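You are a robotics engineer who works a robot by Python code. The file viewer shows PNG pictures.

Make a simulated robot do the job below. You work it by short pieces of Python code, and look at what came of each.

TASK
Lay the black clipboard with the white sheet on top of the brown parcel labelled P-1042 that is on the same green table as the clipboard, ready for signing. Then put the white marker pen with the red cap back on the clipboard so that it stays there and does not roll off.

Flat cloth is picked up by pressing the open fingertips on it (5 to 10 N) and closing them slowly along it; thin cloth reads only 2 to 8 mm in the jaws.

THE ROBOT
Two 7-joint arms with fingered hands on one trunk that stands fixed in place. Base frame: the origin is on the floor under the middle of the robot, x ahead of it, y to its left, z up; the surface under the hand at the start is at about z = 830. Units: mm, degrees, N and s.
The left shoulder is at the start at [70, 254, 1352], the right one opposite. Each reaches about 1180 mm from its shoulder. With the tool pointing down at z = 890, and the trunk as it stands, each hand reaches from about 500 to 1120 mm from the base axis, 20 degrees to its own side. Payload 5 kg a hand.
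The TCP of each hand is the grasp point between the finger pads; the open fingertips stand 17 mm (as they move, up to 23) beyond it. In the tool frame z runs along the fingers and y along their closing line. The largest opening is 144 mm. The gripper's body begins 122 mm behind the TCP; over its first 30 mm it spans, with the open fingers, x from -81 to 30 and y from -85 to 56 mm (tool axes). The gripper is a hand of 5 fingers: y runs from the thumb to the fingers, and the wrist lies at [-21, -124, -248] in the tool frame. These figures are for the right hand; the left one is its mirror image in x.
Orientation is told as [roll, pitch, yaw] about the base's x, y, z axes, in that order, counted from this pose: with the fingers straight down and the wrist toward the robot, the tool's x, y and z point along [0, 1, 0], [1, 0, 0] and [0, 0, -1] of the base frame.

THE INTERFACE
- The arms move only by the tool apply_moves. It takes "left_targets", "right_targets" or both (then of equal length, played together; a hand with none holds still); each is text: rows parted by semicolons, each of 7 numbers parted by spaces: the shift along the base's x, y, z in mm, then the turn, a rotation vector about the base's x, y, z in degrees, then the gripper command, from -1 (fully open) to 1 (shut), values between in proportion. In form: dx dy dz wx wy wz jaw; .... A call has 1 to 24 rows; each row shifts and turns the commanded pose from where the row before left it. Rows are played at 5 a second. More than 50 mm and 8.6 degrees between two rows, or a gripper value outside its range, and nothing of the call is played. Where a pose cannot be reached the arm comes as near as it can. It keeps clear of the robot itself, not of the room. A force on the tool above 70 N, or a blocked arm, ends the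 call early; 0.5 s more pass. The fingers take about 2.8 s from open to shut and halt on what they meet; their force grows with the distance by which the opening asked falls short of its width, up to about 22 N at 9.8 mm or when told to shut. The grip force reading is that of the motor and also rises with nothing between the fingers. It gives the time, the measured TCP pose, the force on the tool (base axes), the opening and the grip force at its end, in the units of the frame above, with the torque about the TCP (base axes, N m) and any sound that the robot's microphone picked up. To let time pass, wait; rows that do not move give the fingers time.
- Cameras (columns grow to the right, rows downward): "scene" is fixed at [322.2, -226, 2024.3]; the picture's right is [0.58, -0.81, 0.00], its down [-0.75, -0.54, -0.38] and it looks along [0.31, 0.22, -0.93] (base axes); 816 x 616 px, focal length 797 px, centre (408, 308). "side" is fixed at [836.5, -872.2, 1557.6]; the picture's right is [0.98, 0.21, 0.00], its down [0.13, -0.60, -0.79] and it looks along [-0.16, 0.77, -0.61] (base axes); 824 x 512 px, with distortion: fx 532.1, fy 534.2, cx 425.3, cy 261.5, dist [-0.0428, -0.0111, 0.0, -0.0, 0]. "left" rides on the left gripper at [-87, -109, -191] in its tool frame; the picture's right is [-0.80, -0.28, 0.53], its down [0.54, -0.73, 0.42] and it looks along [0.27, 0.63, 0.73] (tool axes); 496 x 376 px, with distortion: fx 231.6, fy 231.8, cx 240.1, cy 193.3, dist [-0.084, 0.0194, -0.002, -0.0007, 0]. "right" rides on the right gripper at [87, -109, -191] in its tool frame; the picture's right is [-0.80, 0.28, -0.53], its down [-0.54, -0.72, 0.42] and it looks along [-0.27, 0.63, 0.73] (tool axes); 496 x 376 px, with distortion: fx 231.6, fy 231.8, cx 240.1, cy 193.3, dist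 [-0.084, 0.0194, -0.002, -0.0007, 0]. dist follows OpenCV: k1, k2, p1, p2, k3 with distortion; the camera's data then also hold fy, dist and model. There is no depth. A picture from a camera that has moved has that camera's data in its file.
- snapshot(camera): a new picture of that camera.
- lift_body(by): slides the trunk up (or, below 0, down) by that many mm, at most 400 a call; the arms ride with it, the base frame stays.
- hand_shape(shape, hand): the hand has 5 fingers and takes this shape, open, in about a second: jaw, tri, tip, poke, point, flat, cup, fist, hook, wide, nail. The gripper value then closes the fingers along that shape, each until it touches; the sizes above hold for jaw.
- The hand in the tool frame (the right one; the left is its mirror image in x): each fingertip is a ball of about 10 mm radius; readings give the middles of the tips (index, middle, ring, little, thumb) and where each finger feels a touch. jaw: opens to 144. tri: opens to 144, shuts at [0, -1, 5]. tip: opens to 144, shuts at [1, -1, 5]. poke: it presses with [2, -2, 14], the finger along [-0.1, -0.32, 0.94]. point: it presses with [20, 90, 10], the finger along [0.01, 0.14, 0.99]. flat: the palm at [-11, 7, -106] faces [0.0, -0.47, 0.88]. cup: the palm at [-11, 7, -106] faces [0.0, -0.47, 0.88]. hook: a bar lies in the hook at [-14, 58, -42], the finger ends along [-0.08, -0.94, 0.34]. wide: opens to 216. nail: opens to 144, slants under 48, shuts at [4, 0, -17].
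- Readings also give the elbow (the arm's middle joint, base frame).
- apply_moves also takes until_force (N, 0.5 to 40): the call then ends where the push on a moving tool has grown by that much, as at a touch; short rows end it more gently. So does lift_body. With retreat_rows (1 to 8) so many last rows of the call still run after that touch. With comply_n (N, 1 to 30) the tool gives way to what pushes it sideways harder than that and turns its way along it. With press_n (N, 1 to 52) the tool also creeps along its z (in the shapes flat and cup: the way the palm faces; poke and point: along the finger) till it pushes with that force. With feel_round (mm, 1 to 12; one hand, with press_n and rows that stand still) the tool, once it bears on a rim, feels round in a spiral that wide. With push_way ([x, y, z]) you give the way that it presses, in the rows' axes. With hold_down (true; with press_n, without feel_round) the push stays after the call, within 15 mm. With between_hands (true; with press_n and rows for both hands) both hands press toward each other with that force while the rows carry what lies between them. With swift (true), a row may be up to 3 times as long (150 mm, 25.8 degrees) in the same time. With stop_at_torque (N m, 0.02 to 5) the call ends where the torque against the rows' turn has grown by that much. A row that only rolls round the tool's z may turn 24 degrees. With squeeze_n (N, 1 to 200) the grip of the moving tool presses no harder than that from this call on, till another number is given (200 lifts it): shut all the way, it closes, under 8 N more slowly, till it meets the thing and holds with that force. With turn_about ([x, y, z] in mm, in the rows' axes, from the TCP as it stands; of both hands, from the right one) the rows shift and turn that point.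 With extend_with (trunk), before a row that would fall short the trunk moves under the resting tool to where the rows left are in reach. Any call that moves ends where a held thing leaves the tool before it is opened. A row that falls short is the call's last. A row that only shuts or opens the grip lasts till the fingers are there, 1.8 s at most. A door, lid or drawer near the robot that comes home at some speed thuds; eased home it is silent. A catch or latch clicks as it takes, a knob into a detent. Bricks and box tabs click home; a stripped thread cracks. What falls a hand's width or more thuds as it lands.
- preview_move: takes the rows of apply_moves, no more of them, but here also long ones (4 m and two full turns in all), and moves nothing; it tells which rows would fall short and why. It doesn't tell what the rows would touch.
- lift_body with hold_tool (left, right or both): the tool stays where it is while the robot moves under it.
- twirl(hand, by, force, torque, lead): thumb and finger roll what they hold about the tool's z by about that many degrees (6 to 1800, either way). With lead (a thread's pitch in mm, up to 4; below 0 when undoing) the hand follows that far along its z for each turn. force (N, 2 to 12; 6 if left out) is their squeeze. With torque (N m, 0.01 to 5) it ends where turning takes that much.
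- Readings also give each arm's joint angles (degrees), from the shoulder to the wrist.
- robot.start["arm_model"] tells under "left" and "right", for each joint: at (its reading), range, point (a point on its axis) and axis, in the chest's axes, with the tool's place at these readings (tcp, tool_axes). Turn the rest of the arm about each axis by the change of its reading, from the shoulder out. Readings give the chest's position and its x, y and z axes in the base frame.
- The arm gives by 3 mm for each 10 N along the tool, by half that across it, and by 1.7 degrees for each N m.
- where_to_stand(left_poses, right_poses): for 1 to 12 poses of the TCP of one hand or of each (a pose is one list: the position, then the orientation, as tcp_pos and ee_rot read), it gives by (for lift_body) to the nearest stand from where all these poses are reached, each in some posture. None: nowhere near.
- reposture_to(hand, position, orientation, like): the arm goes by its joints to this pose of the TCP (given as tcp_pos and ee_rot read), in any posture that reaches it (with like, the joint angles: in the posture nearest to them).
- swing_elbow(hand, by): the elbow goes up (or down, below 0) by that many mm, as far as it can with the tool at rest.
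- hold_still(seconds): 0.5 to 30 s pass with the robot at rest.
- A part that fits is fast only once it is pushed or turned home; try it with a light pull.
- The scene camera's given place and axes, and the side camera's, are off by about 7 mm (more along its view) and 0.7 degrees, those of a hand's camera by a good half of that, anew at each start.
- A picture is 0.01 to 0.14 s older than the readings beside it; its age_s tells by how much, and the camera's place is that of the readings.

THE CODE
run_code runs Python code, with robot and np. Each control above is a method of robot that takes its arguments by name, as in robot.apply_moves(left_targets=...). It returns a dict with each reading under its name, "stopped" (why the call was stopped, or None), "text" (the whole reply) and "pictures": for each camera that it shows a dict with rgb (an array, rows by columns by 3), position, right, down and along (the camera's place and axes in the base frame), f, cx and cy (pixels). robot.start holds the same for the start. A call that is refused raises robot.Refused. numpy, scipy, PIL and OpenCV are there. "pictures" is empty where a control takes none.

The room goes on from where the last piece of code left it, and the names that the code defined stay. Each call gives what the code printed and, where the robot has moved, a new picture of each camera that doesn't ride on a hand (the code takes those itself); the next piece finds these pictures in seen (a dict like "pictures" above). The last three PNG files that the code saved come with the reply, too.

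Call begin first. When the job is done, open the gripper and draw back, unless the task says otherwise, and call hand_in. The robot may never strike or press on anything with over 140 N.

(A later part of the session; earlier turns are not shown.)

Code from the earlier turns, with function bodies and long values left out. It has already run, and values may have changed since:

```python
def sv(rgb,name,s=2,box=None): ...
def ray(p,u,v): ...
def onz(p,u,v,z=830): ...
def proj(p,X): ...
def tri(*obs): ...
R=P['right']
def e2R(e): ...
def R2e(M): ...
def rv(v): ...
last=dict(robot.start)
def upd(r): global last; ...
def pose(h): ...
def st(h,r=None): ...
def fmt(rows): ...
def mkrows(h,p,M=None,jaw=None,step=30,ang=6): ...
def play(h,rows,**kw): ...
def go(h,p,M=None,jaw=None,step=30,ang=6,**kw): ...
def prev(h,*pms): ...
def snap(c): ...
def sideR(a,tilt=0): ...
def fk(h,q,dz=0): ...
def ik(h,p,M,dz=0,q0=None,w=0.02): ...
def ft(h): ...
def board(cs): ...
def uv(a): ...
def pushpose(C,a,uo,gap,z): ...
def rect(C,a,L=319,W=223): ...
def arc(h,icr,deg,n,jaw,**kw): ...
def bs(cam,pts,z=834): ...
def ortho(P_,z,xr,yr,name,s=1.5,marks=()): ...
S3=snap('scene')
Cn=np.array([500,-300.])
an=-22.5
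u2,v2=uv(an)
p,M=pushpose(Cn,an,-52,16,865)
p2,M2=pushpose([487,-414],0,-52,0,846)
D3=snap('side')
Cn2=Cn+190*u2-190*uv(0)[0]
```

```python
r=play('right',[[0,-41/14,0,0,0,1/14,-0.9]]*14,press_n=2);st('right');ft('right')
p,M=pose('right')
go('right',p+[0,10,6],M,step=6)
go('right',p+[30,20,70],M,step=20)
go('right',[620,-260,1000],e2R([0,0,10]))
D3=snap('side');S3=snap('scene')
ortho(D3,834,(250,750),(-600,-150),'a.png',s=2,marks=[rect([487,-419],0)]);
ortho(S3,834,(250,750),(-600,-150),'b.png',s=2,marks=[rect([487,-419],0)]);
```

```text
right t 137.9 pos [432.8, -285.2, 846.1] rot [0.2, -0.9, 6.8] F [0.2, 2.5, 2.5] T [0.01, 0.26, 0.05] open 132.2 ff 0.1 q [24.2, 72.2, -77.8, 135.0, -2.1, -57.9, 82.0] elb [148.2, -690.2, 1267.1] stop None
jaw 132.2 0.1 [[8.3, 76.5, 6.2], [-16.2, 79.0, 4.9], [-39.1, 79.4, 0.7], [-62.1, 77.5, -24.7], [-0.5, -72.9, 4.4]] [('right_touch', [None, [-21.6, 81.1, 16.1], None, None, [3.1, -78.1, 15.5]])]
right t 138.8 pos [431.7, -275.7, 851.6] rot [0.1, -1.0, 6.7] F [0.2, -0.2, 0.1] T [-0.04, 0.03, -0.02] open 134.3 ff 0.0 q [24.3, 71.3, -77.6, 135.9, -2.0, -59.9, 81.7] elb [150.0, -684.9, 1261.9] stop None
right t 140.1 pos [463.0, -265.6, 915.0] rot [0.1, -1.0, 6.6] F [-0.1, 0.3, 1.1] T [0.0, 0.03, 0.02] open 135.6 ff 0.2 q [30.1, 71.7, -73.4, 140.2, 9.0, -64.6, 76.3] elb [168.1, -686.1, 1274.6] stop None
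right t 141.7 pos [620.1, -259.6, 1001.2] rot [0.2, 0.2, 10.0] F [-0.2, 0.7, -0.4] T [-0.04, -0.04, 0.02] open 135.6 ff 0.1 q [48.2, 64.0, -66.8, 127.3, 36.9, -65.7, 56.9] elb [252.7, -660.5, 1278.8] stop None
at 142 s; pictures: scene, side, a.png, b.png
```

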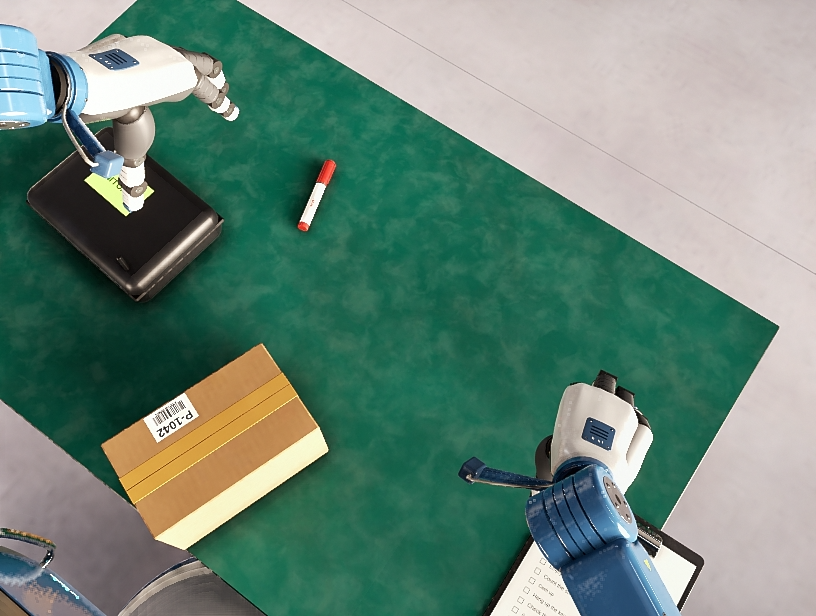

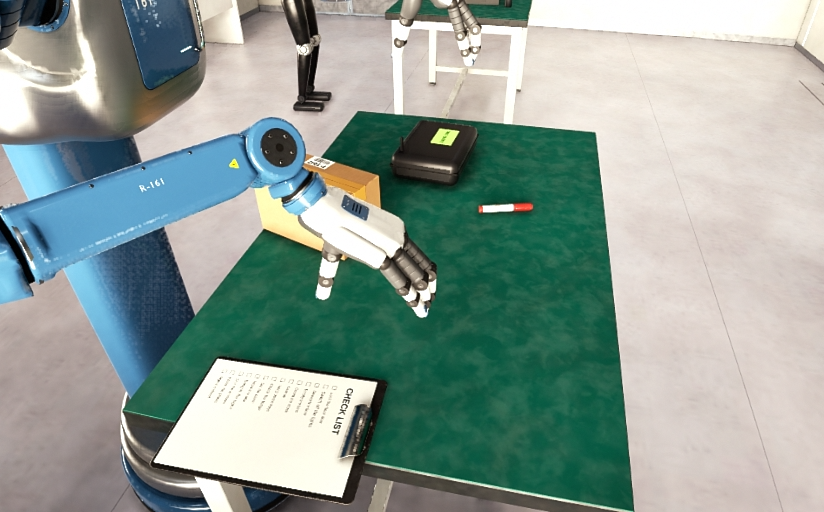

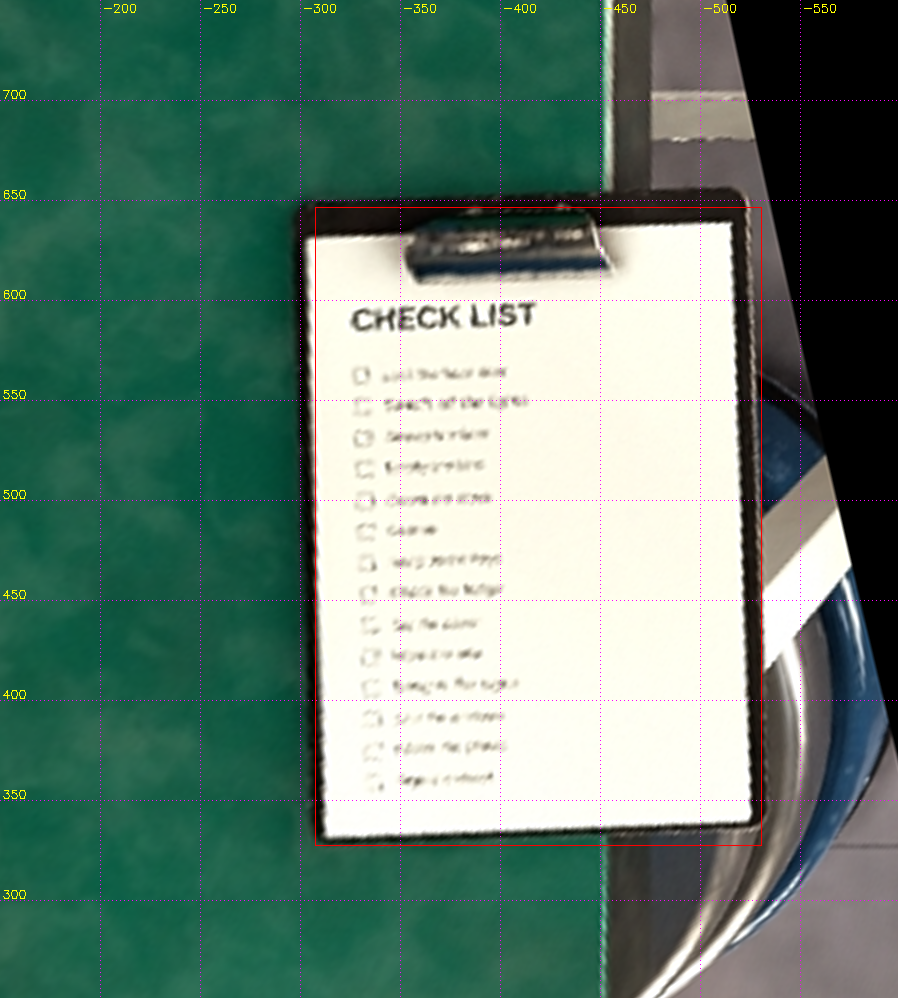

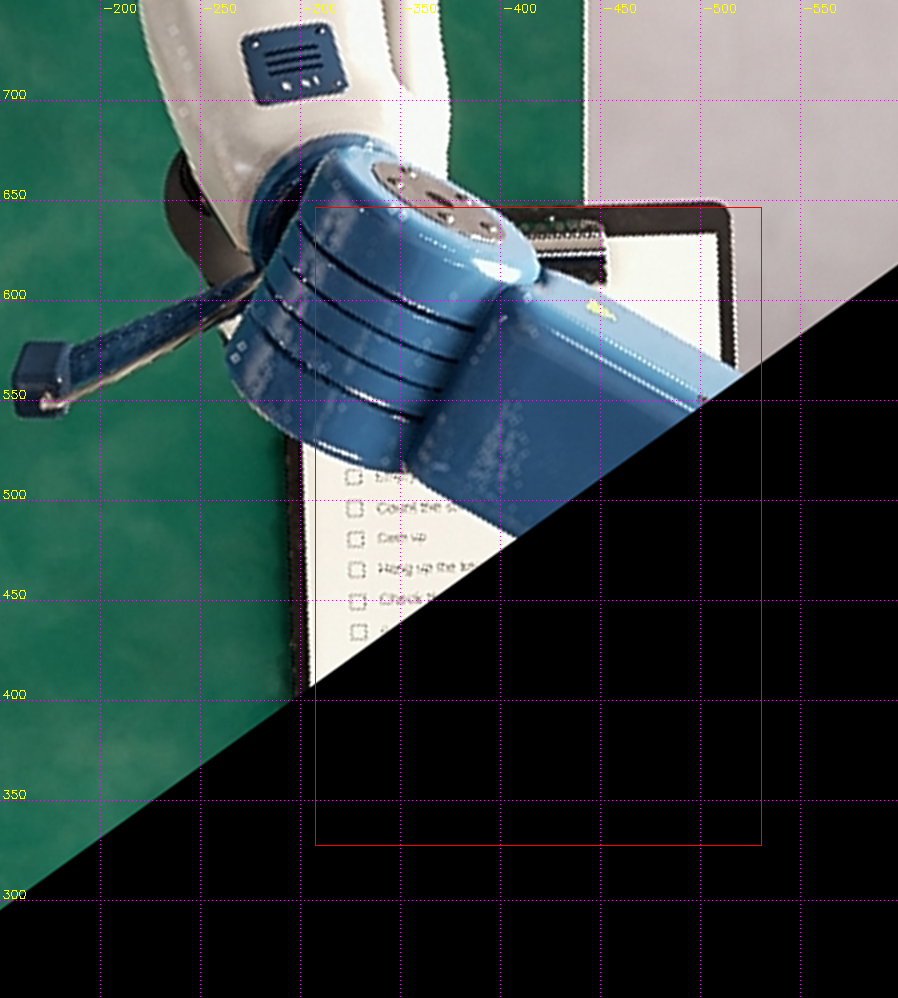

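```python
def sideR(a,tilt=0):
    z=np.array([np.sin(np.radians(a)),np.cos(np.radians(a)),0]);y=np.array([0,0,-1.]);x=np.cross(y,z)
    return rv(x*tilt)@np.array([x,y,z]).T     # tilt>0: fingers point upward
print(sideR(0,15).round(2)*100)
print('neighbour leg foot',onz(R,305,336,0),'box',onz(R,340,290,200))
for dz in (-150,-100,-50,0):
    print('dz',dz)
    for p,M in [([503,-565,831],sideR(0,15)),([503,-475,831],sideR(0,15)),([503,-475,900],sideR(0,30))]:
        q,e,pts=ik('right',np.array(p),M,dz);print(p,q,round(e,1),pts[3],pts[5])
for dz in (150,200,250,300):
    print('dz',dz)
    for p,M in [([480,-300,1020],sideR(10,20)),([350,20,1020],sideR(18,20)),([350,20,978],sideR(18,20)),([325,-50,978],sideR(18,20))]:
        q,e,pts=ik('right',np.array(p),M,dz,q0=[0,50,-30,100,90,-70,100]);print(p,q,round(e,1),pts[3],pts[5])
go('right',[560,-380,1060],e2R([0,0,-55]))
sv(snap('right')['rgb'],'r.png')
```

```text
[[100.   0.   0.]
 [  0.  26.  97.]
 [  0. -97.  26.]]
neighbour leg foot [  898.5 -1463.9     0. ] box [ 1236.1 -1550.9   200. ]
dz -150
[503, -565, 831] [ 27.6  80.2 -59.   68.9 156.5 -90.2  55. ] 0.0 [ 136.  -708.3 1114.3] [ 481.7 -836.9  886.8]
[503, -475, 831] [ 31.8  83.  -66.4  83.7 158.9 -77.5  57.3] 0.0 [ 128.  -712.9 1134.8] [ 481.7 -746.9  886.8]
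[503, -475, 900] [ -2.1  76.2 -22.6  82.7 161.  -88.8  64.3] 0.0 [  97.2 -703.7 1077.3] [ 481.7 -752.1  883.5]
dz -100
[503, -565, 831] [ 16.2  73.2 -43.5  63.1 148.9 -92.7  55.4] 0.0 [ 137.9 -693.5 1108.3] [ 481.7 -836.9  886.8]
[503, -475, 831] [ 22.   77.9 -57.2  78.7 155.4 -78.4  55.9] 0.0 [ 134.5 -703.8 1142.5] [ 481.7 -746.9  886.8]
[503, -475, 900] [  6.9  74.  -35.7  77.6 161.  -89.3  59.4] 0.0 [ 115.5 -696.5 1108.5] [ 481.7 -752.1  883.5]
dz -50
[503, -565, 831] [  8.6  61.9 -22.2  56.  132.4 -99.4  58.3] 0.0 [ 136.  -658.8 1078. ] [ 481.7 -836.9  886.8]
[503, -475, 831] [ 10.   69.9 -40.1  72.7 146.2 -81.9  57.7] 0.0 [ 127.3 -683.9 1128. ] [ 481.7 -746.9  886.8]
[503, -475, 900] [  7.2  68.  -34.6  71.4 156.  -91.7  58.4] 0.0 [ 122.2 -678.7 1114.2] [ 481.7 -752.1  883.5]
dz 0
[503, -565, 831] [  11.6   54.6  -18.    46.8  122.6 -103.6   55. ] 0.0 [ 158.4 -627.3 1085.3] [ 481.7 -836.9  886.8]
[503, -475, 831] [  3.6  58.3 -22.5  65.5 131.2 -89.1  60.7] 0.0 [ 117.9 -643.6 1098.4] [ 481.7 -746.9  886.8]
[503, -475, 900] [  2.6  55.5 -17.   64.1 140.  -99.1  63.1] 0.0 [ 115.3 -632.4 1081.5] [ 481.7 -752.1  883.5]
dz 150
[480, -300, 1020] [-18.6  43.3   1.4  97.3 118.1 -73.1  81.9] 0.0 [  -5.9 -574.2 1169.7] [ 411.1 -567.8 1051.9]
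[350, 20, 1020] [-29.   31.9 -25.5 124.2  81.5 -35.8 103.4] 0.0 [ -99.3 -486.7 1132.8] [ 244.5 -235.6 1051.8]
[350, 20, 978] [-28.1  30.5 -26.5 118.2  87.1 -35.3  95.2] 0.0 [ -96.8 -476.4 1125.4] [ 244.5 -235.6 1009.9]
[325, -50, 978] [-36.   33.  -16.8 119.   97.5 -40.5  85.2] 0.0 [-137.5 -499.1 1161.3] [ 219.5 -305.6 1009.9]
dz 200
[480, -300, 1020] [-16.   41.4  -2.4  90.5 117.6 -73.7  76.5] 0.0 [   5.8 -561.  1205.1] [ 411.1 -567.8 1051.9]
[350, 20, 1020] [-28.   30.  -26.5 117.   88.1 -35.5  93.6] 0.0 [ -96.9 -473.2 1173.5] [ 244.5 -235.6 1051.9]
[350, 20, 978] [-27.5  27.1 -25.9 110.6  92.6 -37.3  85.7] 0.0 [ -98.4 -452.1 1162.7] [ 244.5 -235.6 1009.9]
[325, -50, 978] [-34.3  29.3 -17.  111.4 100.3 -43.2  78. ] 0.0 [-136.  -472.7 1192.9] [ 219.5 -305.6 1009.9]
dz 250
[480, -300, 1020] [-13.   39.   -5.5  83.  116.9 -74.9  71.2] 0.0 [  20.8 -544.5 1238.8] [ 411.1 -567.8 1051.9]
[350, 20, 1020] [-27.4  26.5 -25.7 109.3  93.3 -37.7  84.2] 0.0 [ -98.6 -447.6 1210.5] [ 244.5 -235.6 1051.9]
[350, 20, 978] [-26.6  23.1 -24.5 102.5  96.7 -40.4  77. ] 0.0 [ -97.7 -422.7 1198.7] [ 244.5 -235.6 1009.9]
[325, -50, 978] [-32.3  25.6 -16.8 103.3 102.6 -46.2  71.2] 0.0 [-129.9 -445.8 1224.5] [ 219.5 -305.6 1009.9]
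dz 300
[480, -300, 1020] [ -9.6  36.3  -8.1  74.3 116.  -76.5  65.6] 0.0 [  40.4 -525.2 1272.2] [ 411.1 -567.8 1051.9]
[350, 20, 1020] [-26.4  22.5 -24.2 101.2  97.2 -40.9  75.7] 0.0 [ -97.1 -417.9 1246.5] [ 244.5 -235.6 1051.9]
[350, 20, 978] [-25.1  19.1 -22.8  93.8  99.8 -43.8  69. ] 0.0 [ -91.1 -392.6 1234.7] [ 244.5 -235.6 1009.9]
[325, -50, 978] [-29.7  22.1 -16.4  94.6 104.6 -49.3  64.6] 0.0 [-118.4 -419.1 1256.3] [ 219.5 -305.6 1009.9]
right t 144.5 pos [559.5, -379.8, 1059.3] rot [-0.1, -0.4, -54.7] F [0.8, -0.8, 1.0] T [0.02, 0.0, -0.03] open 135.6 ff 0.0 q [45.9, 64.5, -58.6, 134.7, 35.8, -111.5, 110.6] elb [246.2, -664.3, 1277.5] stop None
at 144 s; pictures: scene, side, r.png
```

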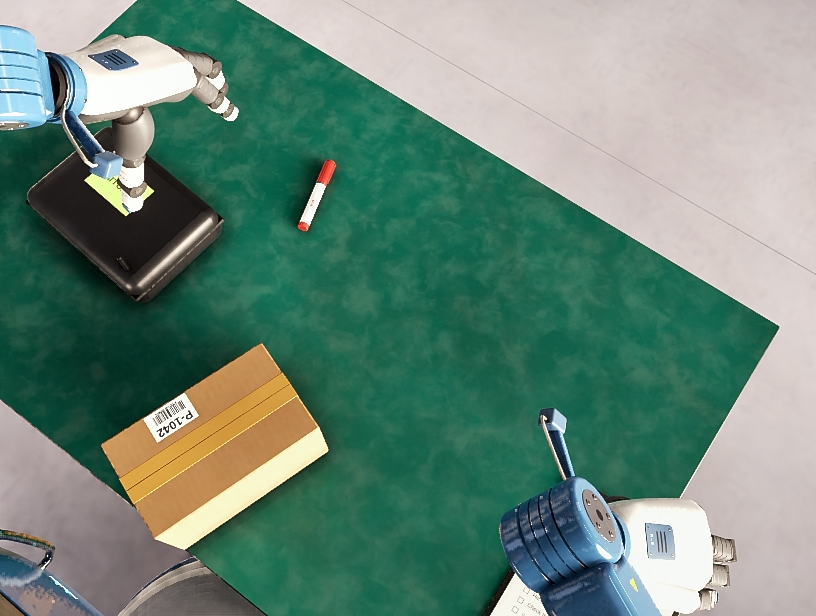

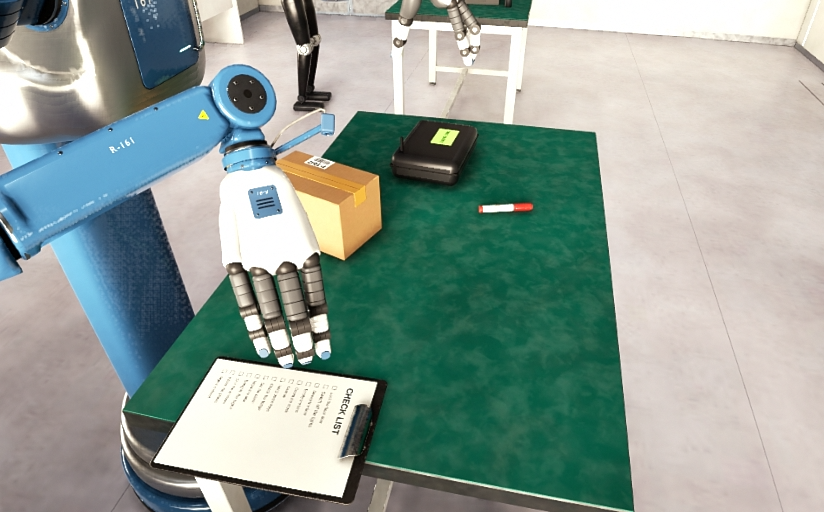

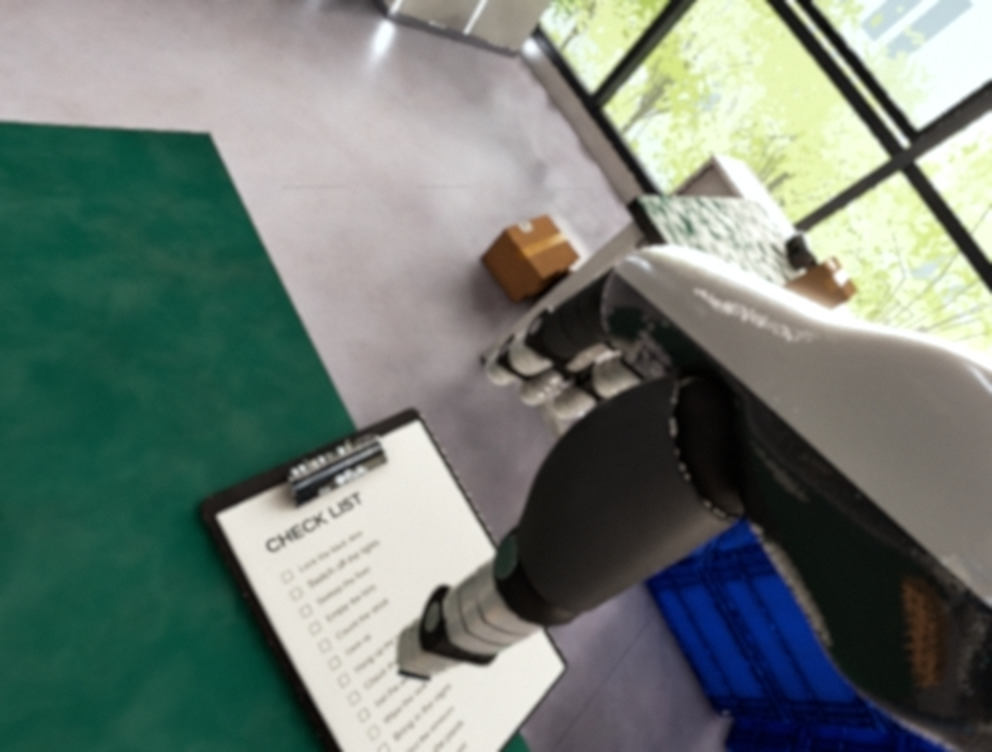

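```python
R2=snap('right');print('crate foot',onz(R2,323,292,0),onz(R2,363,357,0))
print('board corners by hand cam',[onz(R2,*q,834) for q in [(208,203),(285,333),(98,251)]],'table edge',onz(R2,178,213),onz(R2,105,67))
go('right',[620,-380,1120],e2R([0,0,10]))
upd(robot.lift_body(by=-120));st('right');st('left');print(last['chest position'])
G=sideR(-1.7,15)
prev('right',([560,-480,1000],e2R([0,0,60])),([510,-565,960],G),([503,-565,831],G),([503,-475,831],G))
```

```text
crate foot [ -145.7 -1632.6     0. ] [ -735.3 -1659.3     0. ]
board corners by hand cam [array([ 658.8, -525.4,  834. ]), array([ 339.3, -537.4,  834. ]), array([ 651.3, -296.9,  834. ])] table edge [ 663.  -452.9  830. ] [1052.2 -451.1  830. ]
right t 147.8 pos [619.6, -380.6, 1118.6] rot [-0.3, 0.0, 9.8] F [0.0, -0.1, -0.1] T [0.0, 0.0, 0.03] open 135.6 ff 0.1 q [51.1, 79.4, -55.5, 127.8, 57.9, -62.0, 42.5] elb [170.7, -709.7, 1367.7] stop None
right t 149.8 pos [619.2, -380.3, 999.6] rot [-0.3, -0.1, 9.8] F [0.9, 0.7, -0.9] T [0.0, -0.01, 0.01] open 135.6 ff 0.0 q [52.4, 79.5, -56.9, 127.8, 58.0, -61.8, 42.6] elb [172.0, -709.5, 1251.7] stop None
left t 149.8 pos [602.0, 310.2, 1082.7] rot [0.0, 0.2, 0.0] F [-1.1, -0.2, -1.4] T [-0.01, 0.01, 0.05] open 143.7 ff 0.0 q [45.8, 64.0, -34.6, 134.9, 54.9, -92.1, 54.2] elb [252.3, 666.6, 1170.7] stop None
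[4.6, -0.8, 1304.3]
every row is in reach
right fingertips at the last pose, as now bent (base frame): [[512.0, -449.0, 758.0], [488.0, -450.0, 757.0], [465.0, -455.0, 755.0], [443.0, -480.0, 749.0], [505.0, -492.0, 909.0]]
at 150 s; pictures: scene, side
```

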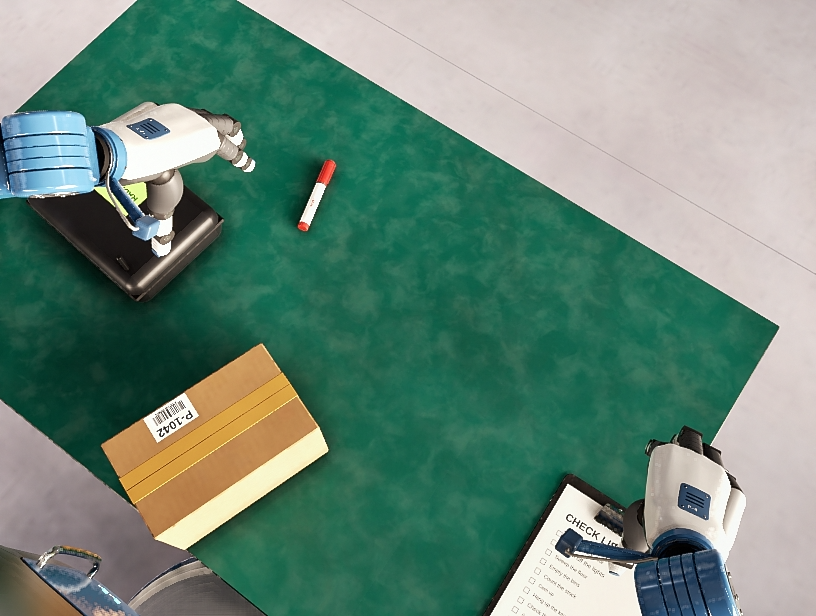

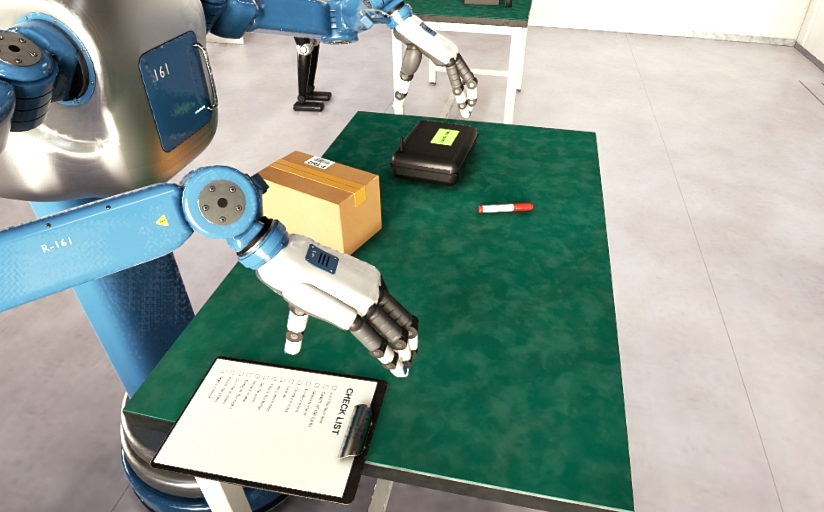

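```python
play('right',[[0,0,0,0,0,0,-0.3]]);play('right',[[0,0,0,0,0,0,0.35]]);ft('right')
prev('right',([510,-565,1000],G),([503,-570,831],G),([503,-475,831],G))
go('right',[510,-565,1000],G,ang=5.5)
print(pose('right')[1].round(2)*100)
sv(snap('right')['rgb'],'r.png')
```

```text
jaw 45.4 0.0 [[7.9, 32.0, 6.2], [-16.2, 32.3, 6.0], [-38.5, 34.5, 0.0], [-60.7, 37.1, -17.5], [0.5, -34.0, 4.0]] []
every row is in reach
right fingertips at the last pose, as now bent (base frame): [[511.0, -462.0, 801.0], [487.0, -463.0, 801.0], [464.0, -469.0, 799.0], [443.0, -485.0, 792.0], [504.0, -481.0, 866.0]]
right t 159.7 pos [511.4, -568.1, 999.6] rot [-179.3, 75.2, 92.1] F [-0.3, -0.1, 0.1] T [0.02, 0.0, -0.04] open 45.0 ff 0.0 q [34.4, 85.0, -61.5, 74.0, 157.3, -91.9, 59.6] elb [122.1, -716.2, 1257.0] stop None
[[100.  -1.  -2.]
 [  2.  26.  97.]
 [ -0. -97.  26.]]
at 160 s; pictures: scene, side, r.png
```

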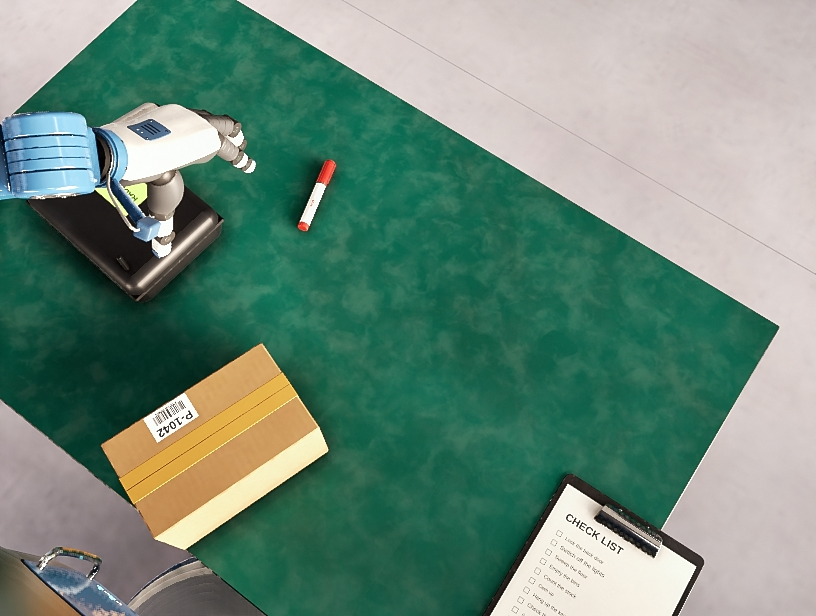

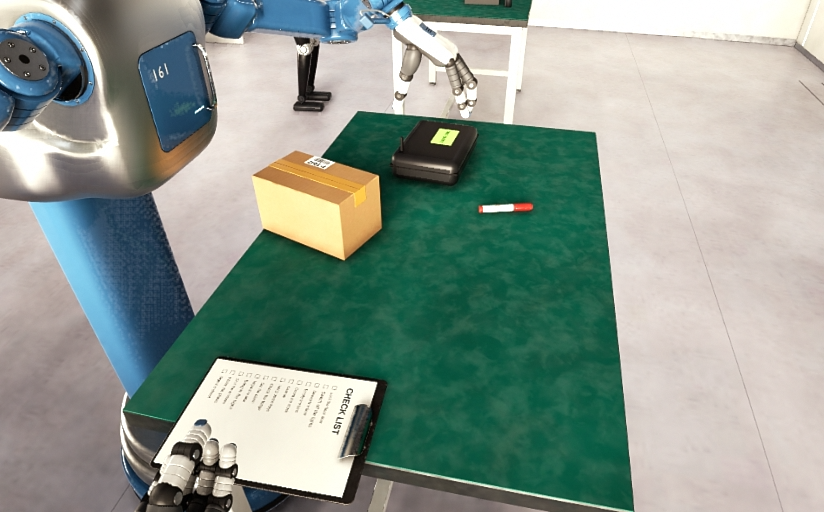

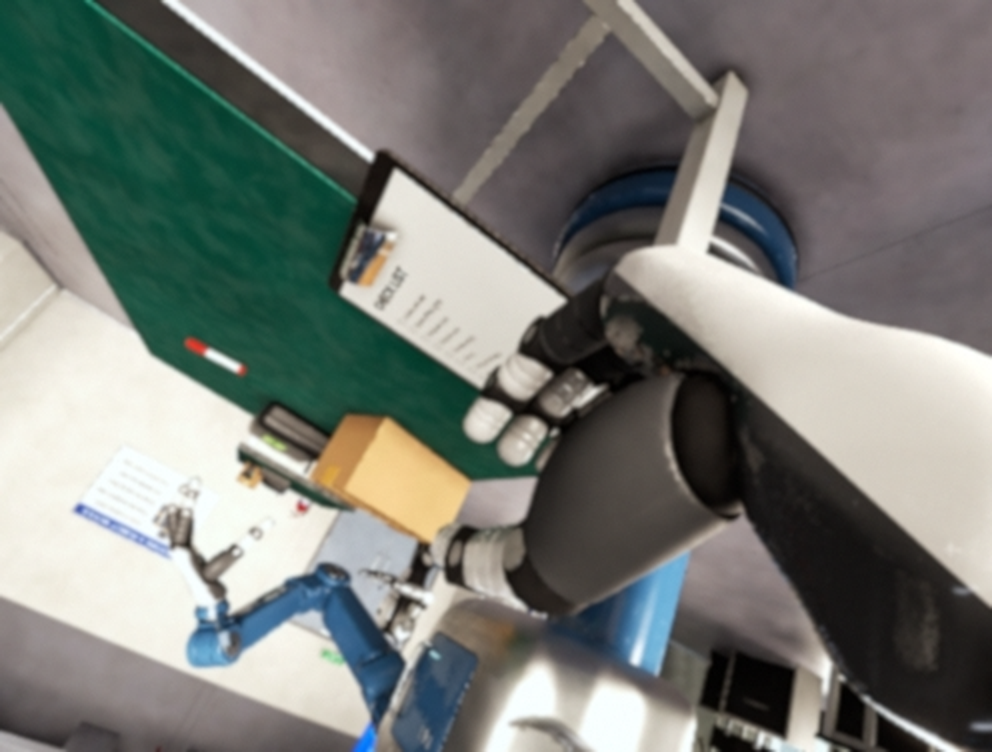

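```python
go('right',[505,-575,900],G,step=20)
go('right',[505,-575,831],G,step=5,until_force=3);ft('right')
R3=snap('right');sv(R3['rgb'],'r.png')
print(last['right_tcp_pos'])
ortho(R3,834,(350,750),(-620,-250),'a.png',s=2,marks=[rect([490,-413],1.7,319,226)]);
```

```text
right t 161.3 pos [502.9, -574.5, 899.8] rot [-180.1, 74.6, 91.6] F [1.1, 0.4, -0.6] T [0.01, 0.02, 0.03] open 45.0 ff 0.0 q [32.0, 76.9, -65.4, 63.4, 155.9, -92.7, 51.2] elb [154.3, -699.7, 1199.7] stop None
right t 164.5 pos [504.8, -573.1, 832.3] rot [179.3, 75.0, 91.1] F [0.0, 0.1, 0.7] T [0.01, 0.01, 0.0] open 45.0 ff 0.1 q [30.2, 69.9, -65.2, 54.0, 153.3, -94.0, 46.9] elb [180.1, -680.6, 1149.8] stop None
jaw 45.0 0.1 [[8.6, 33.7, 5.6], [-16.2, 32.3, 6.0], [-38.5, 34.5, 0.0], [-60.7, 37.1, -17.5], [-0.3, -34.5, 5.3]] []
[504.8, -573.1, 832.3]
at 165 s; pictures: scene, side, r.png, a.png
```

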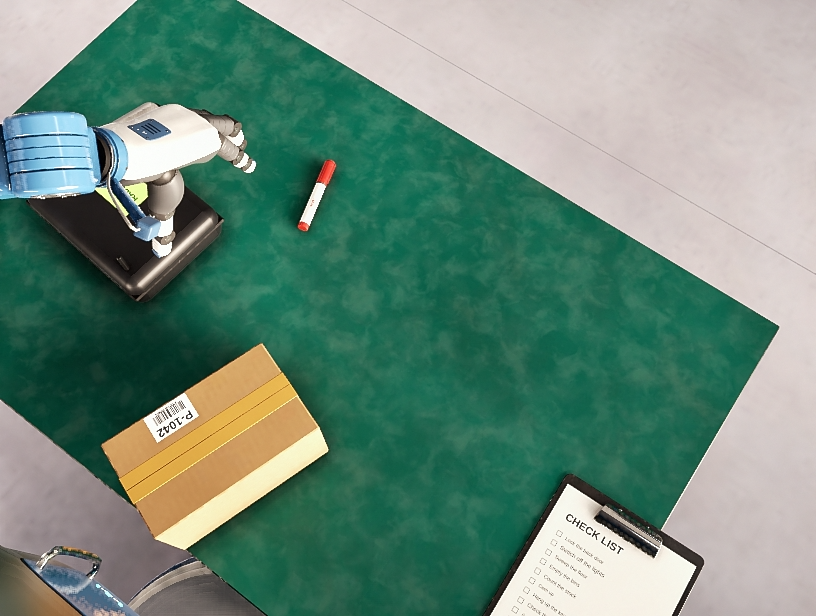

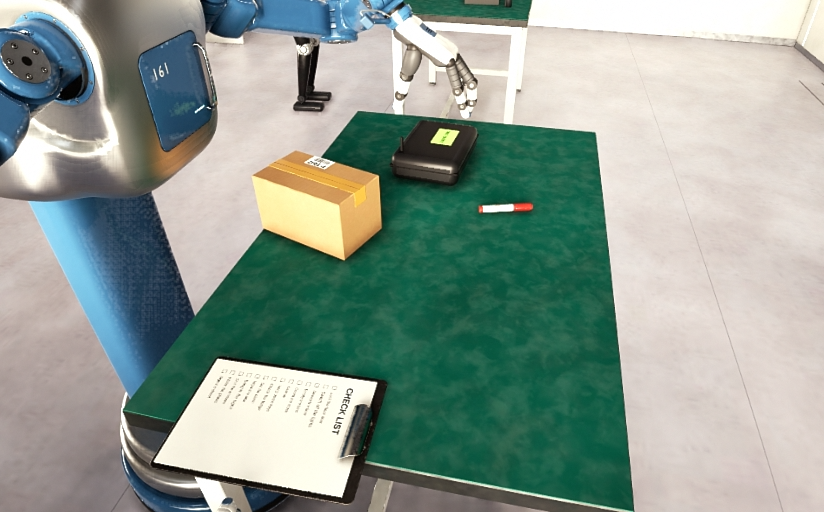

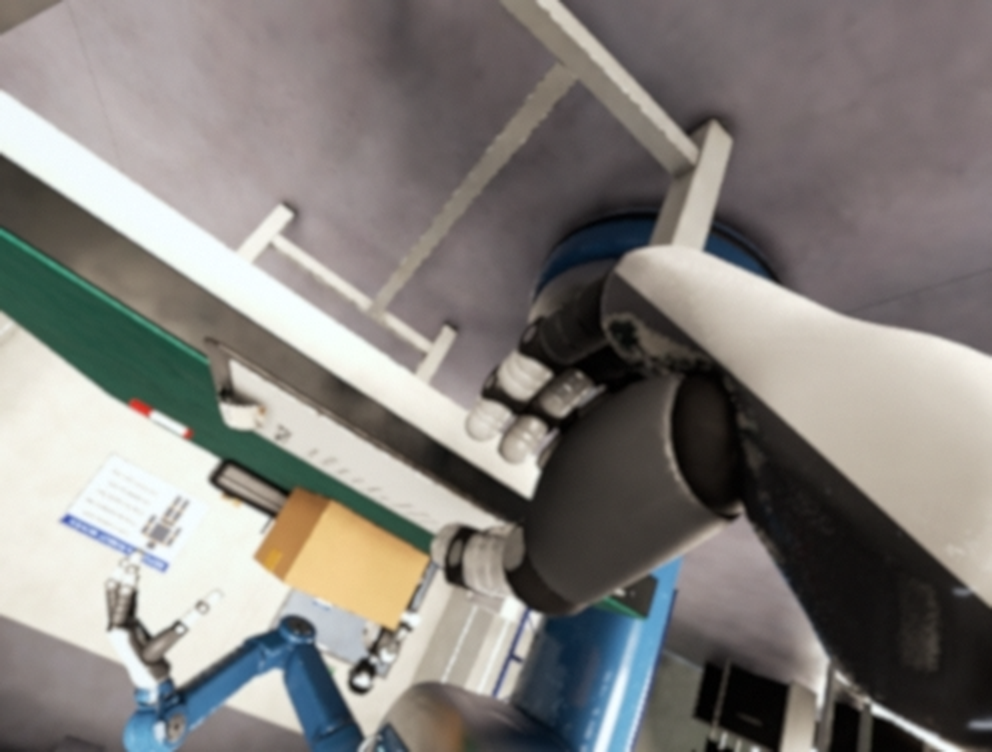

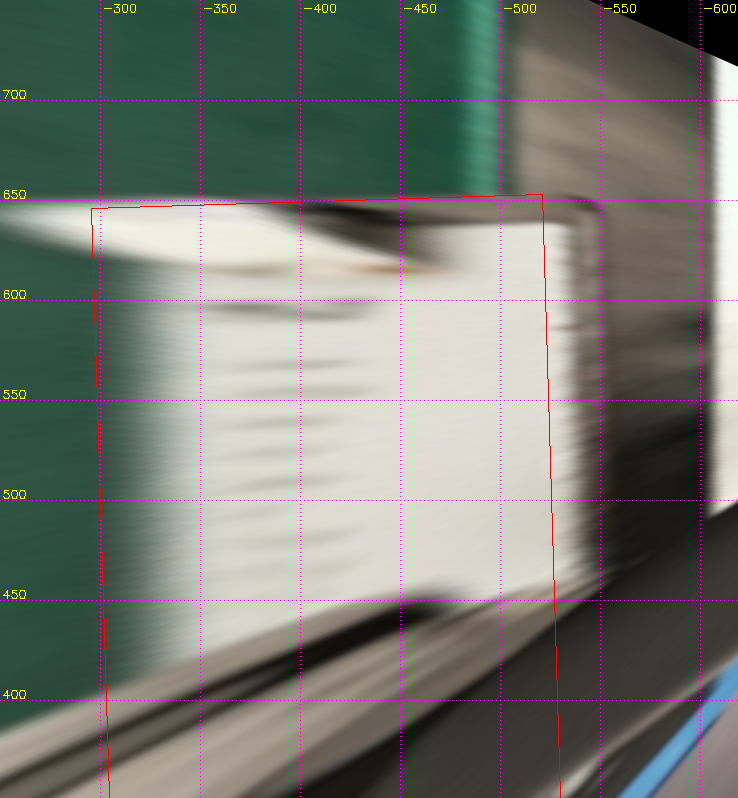

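```python
play('right',[[0,0,0,0,0,0,0.55]]);ft('right')
go('right',[505,-500,831],G,step=4,until_force=2);ft('right')
if not last['stopped']:
    go('right',[505,-465,831],G,step=1.5,until_force=1.5);ft('right')
sv(snap('right')['rgb'],'r.png')
sv(snap('side')['rgb'],'a.png',3,(120,330,420,512))
```

```text
jaw 32.0 0.0 [[7.7, 26.0, 6.4], [-16.0, 26.6, 4.5], [-39.0, 26.8, 0.8], [-60.0, 28.7, -16.2], [0.2, -25.9, 4.0]] []
right t 169.7 pos [503.3, -499.1, 831.4] rot [-179.0, 75.2, 92.7] F [-0.3, -0.1, 0.2] T [0.01, 0.0, 0.0] open 32.3 ff 0.1 q [29.1, 73.2, -67.1, 68.6, 155.3, -82.8, 50.4] elb [162.7, -691.9, 1168.6] stop None
jaw 32.3 0.1 [[7.7, 26.0, 6.4], [-15.9, 25.6, 6.3], [-39.0, 26.8, 0.8], [-60.0, 28.7, -16.2], [0.1, -26.9, 3.7]] []
STOP stopped in row 20 (right hand): the force on the tool changed by as much as was asked; the commanded pose now lies on the row's line, as far along as the tool got
right t 174.2 pos [507.4, -474.2, 829.9] rot [179.6, 75.0, 91.3] F [-0.5, 0.1, -0.3] T [-0.01, -0.01, 0.0] open 32.3 ff 0.0 q [28.3, 73.3, -66.6, 72.2, 155.3, -79.6, 51.2] elb [162.4, -693.0, 1167.0] stop stopped in row 20 (right hand): the force on the tool changed by as much as was asked; the commanded pose now lies on the row's line, as far along as the tool got
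jaw 32.3 0.0 [[7.7, 26.0, 6.4], [-15.8, 25.6, 4.1], [-39.0, 26.8, 0.8], [-60.0, 28.7, -16.2], [0.1, -26.9, 3.7]] [('right_touch', [[14.1, 26.6, 17.3], None, None, None, None])]
at 174 s; pictures: scene, side, r.png, a.png
```

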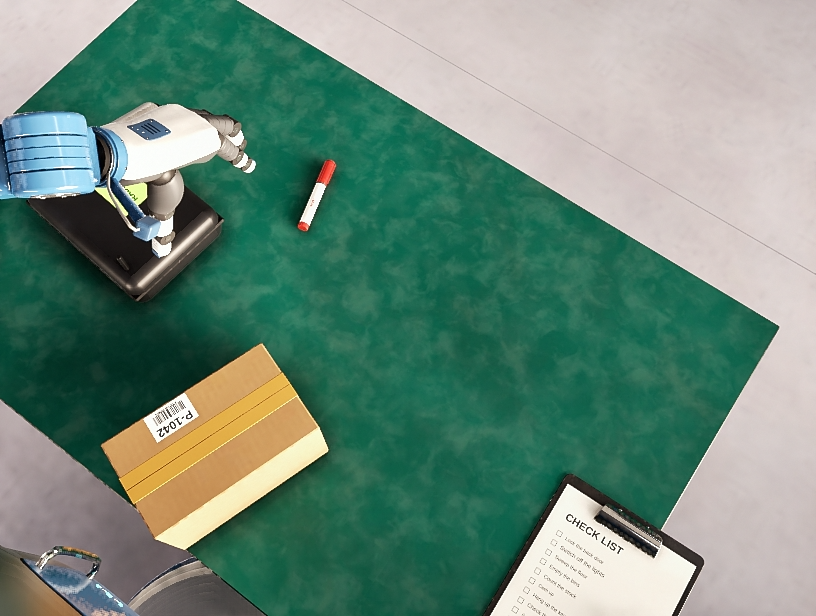

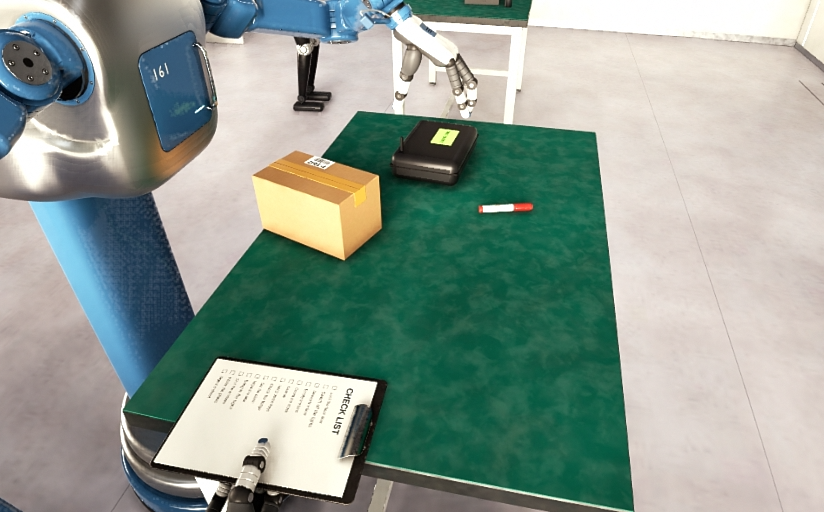

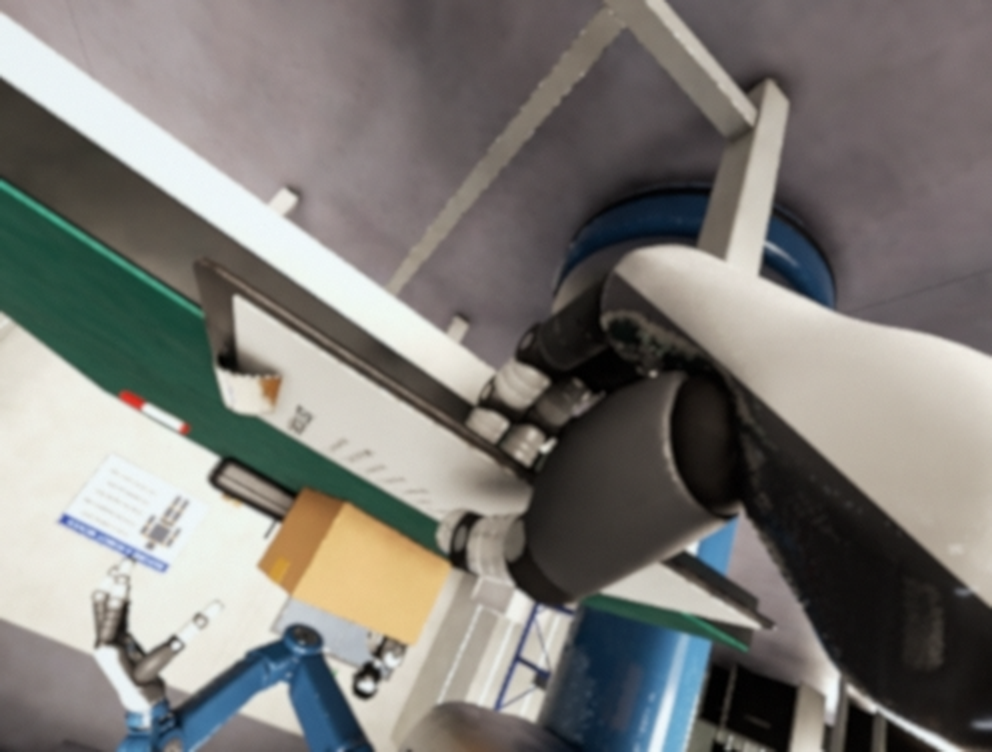

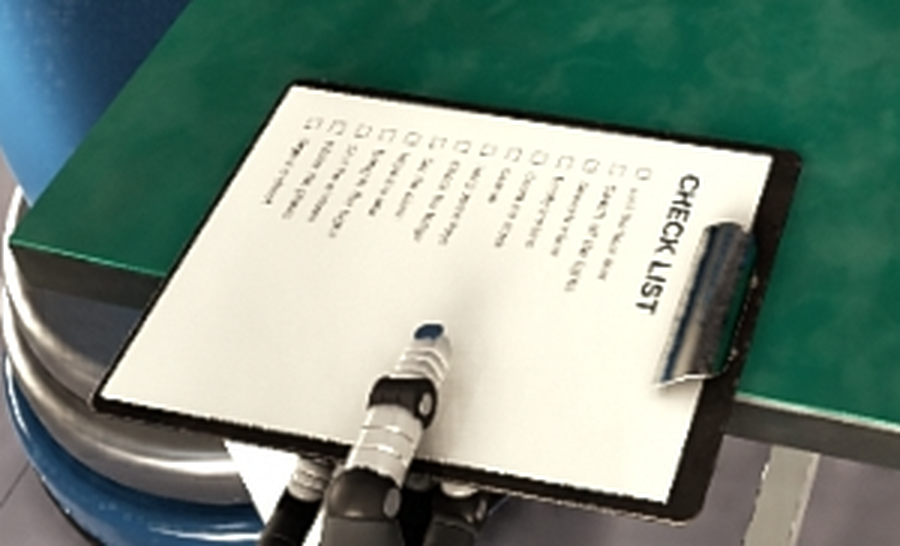

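```python
go('right',[506,-475,831.5],G,step=2)
for j in (0.7,0.8,0.87,0.93,1,1):
    play('right',[[0,0,0,0,0,0,j]]);ft('right');print('   F',last['right_contact_force'],last['right_ft_torque'])
r=upd(robot.hold_still(seconds=1));print(r['text'])
sv(snap('right')['rgb'],'r.png')
sv(snap('side')['rgb'],'a.png',3,(120,330,420,512))
```

```text
right t 174.9 pos [505.0, -474.6, 832.4] rot [179.6, 75.0, 91.3] F [-0.7, -0.2, -0.1] T [0.0, 0.0, 0.01] open 32.2 ff 0.0 q [28.2, 73.6, -66.5, 72.6, 155.4, -79.6, 51.2] elb [156.9, -693.5, 1168.4] stop None
jaw 21.1 0.1 [[7.7, 20.9, 5.1], [-14.7, 20.9, 4.4], [-39.0, 22.3, -0.2], [-61.0, 24.8, -17.1], [0.2, -22.6, 3.8]] []
   F [-0.5, -0.1, 0.2] [0.02, 0.01, -0.01]
jaw 14.6 0.1 [[8.8, 17.9, 6.8], [-16.2, 17.5, 5.7], [-39.4, 18.2, -0.4], [-61.0, 20.7, -17.1], [-0.3, -19.2, 3.6]] []
   F [-0.6, -0.1, -0.9] [-0.03, -0.01, -0.01]
jaw 10.4 0.1 [[7.4, 13.1, 5.6], [-16.0, 14.9, 5.4], [-38.7, 15.2, 0.3], [-61.8, 17.4, -16.9], [-0.1, -14.5, 4.2]] []
   F [0.4, 0.0, -0.2] [0.03, 0.0, -0.01]
jaw 7.2 3.5 [[9.3, 12.9, 5.3], [-15.8, 14.2, 5.5], [-38.9, 10.5, 1.1], [-61.5, 11.6, -16.7], [0.0, -10.0, 2.8]] [('right_touch', [[8.5, 4.5, 6.2], [-15.3, 4.4, 7.4], [-39.1, 2.5, 2.4], None, [0.3, -1.0, 0.8]])]
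   F [0.2, -0.2, -0.2] [-0.06, -0.06, 0.01]
jaw 6.5 21.8 [[8.0, 12.2, 4.4], [-16.6, 12.6, 4.9], [-39.2, 11.2, 0.4], [-61.0, 10.9, -17.4], [-0.5, -9.1, 3.2]] [('right_touch', [[8.0, 4.6, 6.3], [-16.6, 4.9, 6.8], [-38.6, 2.6, 1.7], None, [-0.3, -1.6, 1.4]])]
   F [0.7, 0.0, -0.7] [-0.07, -0.17, 0.0]
jaw 5.6 21.7 [[9.0, 12.1, 5.7], [-16.6, 12.6, 4.9], [-39.2, 11.2, 0.4], [-61.0, 10.9, -17.4], [-0.5, -9.1, 3.2]] [('right_touch', [[8.3, 4.5, 6.0], [-16.0, 4.2, 6.7], [-39.2, 3.3, 1.9], None, [-0.3, -1.6, 0.7]])]
   F [-0.3, -0.2, -0.3] [-0.11, -0.13, -0.07]
clock: 181.1
left_tcp_pos: [603.1, 308.2, 1082.8]
left_ee_rot: [0.1, 0.2, 0.0]
left_contact_force: [1.1, -0.2, 0.6]
left_mean force: [0.1, -0.17, 0.13]
left_ft_torque: [0.02, -0.02, 0.02]
left_opening: 143.7
left_finger_force: 0.1
left_shape: jaw
left_fingertips: [[-8.9, 80.9, 4.9], [15.9, 82.6, 5.9], [39.0, 83.1, -0.1], [61.3, 79.7, -26.8], [-0.4, -83.3, 2.7]]
left_joint angles: [45.7, 64.0, -34.7, 134.8, 54.7, -92.0, 54.2]
left_elbow: [251.8, 665.2, 1172.2]
right_tcp_pos: [504.9, -474.6, 832.0]
right_ee_rot: [178.7, 75.1, 90.3]
right_contact_force: [-0.6, 0.5, 0.4]
right_mean force: [0.45, 0.44, 0.19]
right_ft_torque: [-0.12, -0.1, -0.07]
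right_opening: 5.6
right_finger_force: 22.3
right_shape: jaw
right_fingertips: [[9.0, 12.1, 5.7], [-16.6, 12.6, 4.9], [-39.2, 11.2, 0.4], [-61.0, 10.9, -17.4], [-0.5, -9.1, 3.2]]
right_touch: [[8.6, 4.1, 6.5], [-16.4, 4.4, 7.4], [-39.8, 2.4, 2.1], -, [0.0, -1.1, 1.3]]
right_joint angles: [28.1, 73.7, -66.5, 72.7, 155.4, -79.4, 51.0]
right_elbow: [156.9, -693.5, 1168.4]
trunk travel left (down, up): [-402.0, 538.0]
chest position: [4.9, -1.4, 1304.4]
chest axes: [[1.0, 0.0, -0.0039], [0.0, 1.0, 0.001], [0.0039, -0.001, 1.0]]
at 181 s; pictures: scene, side, r.png, a.png
```

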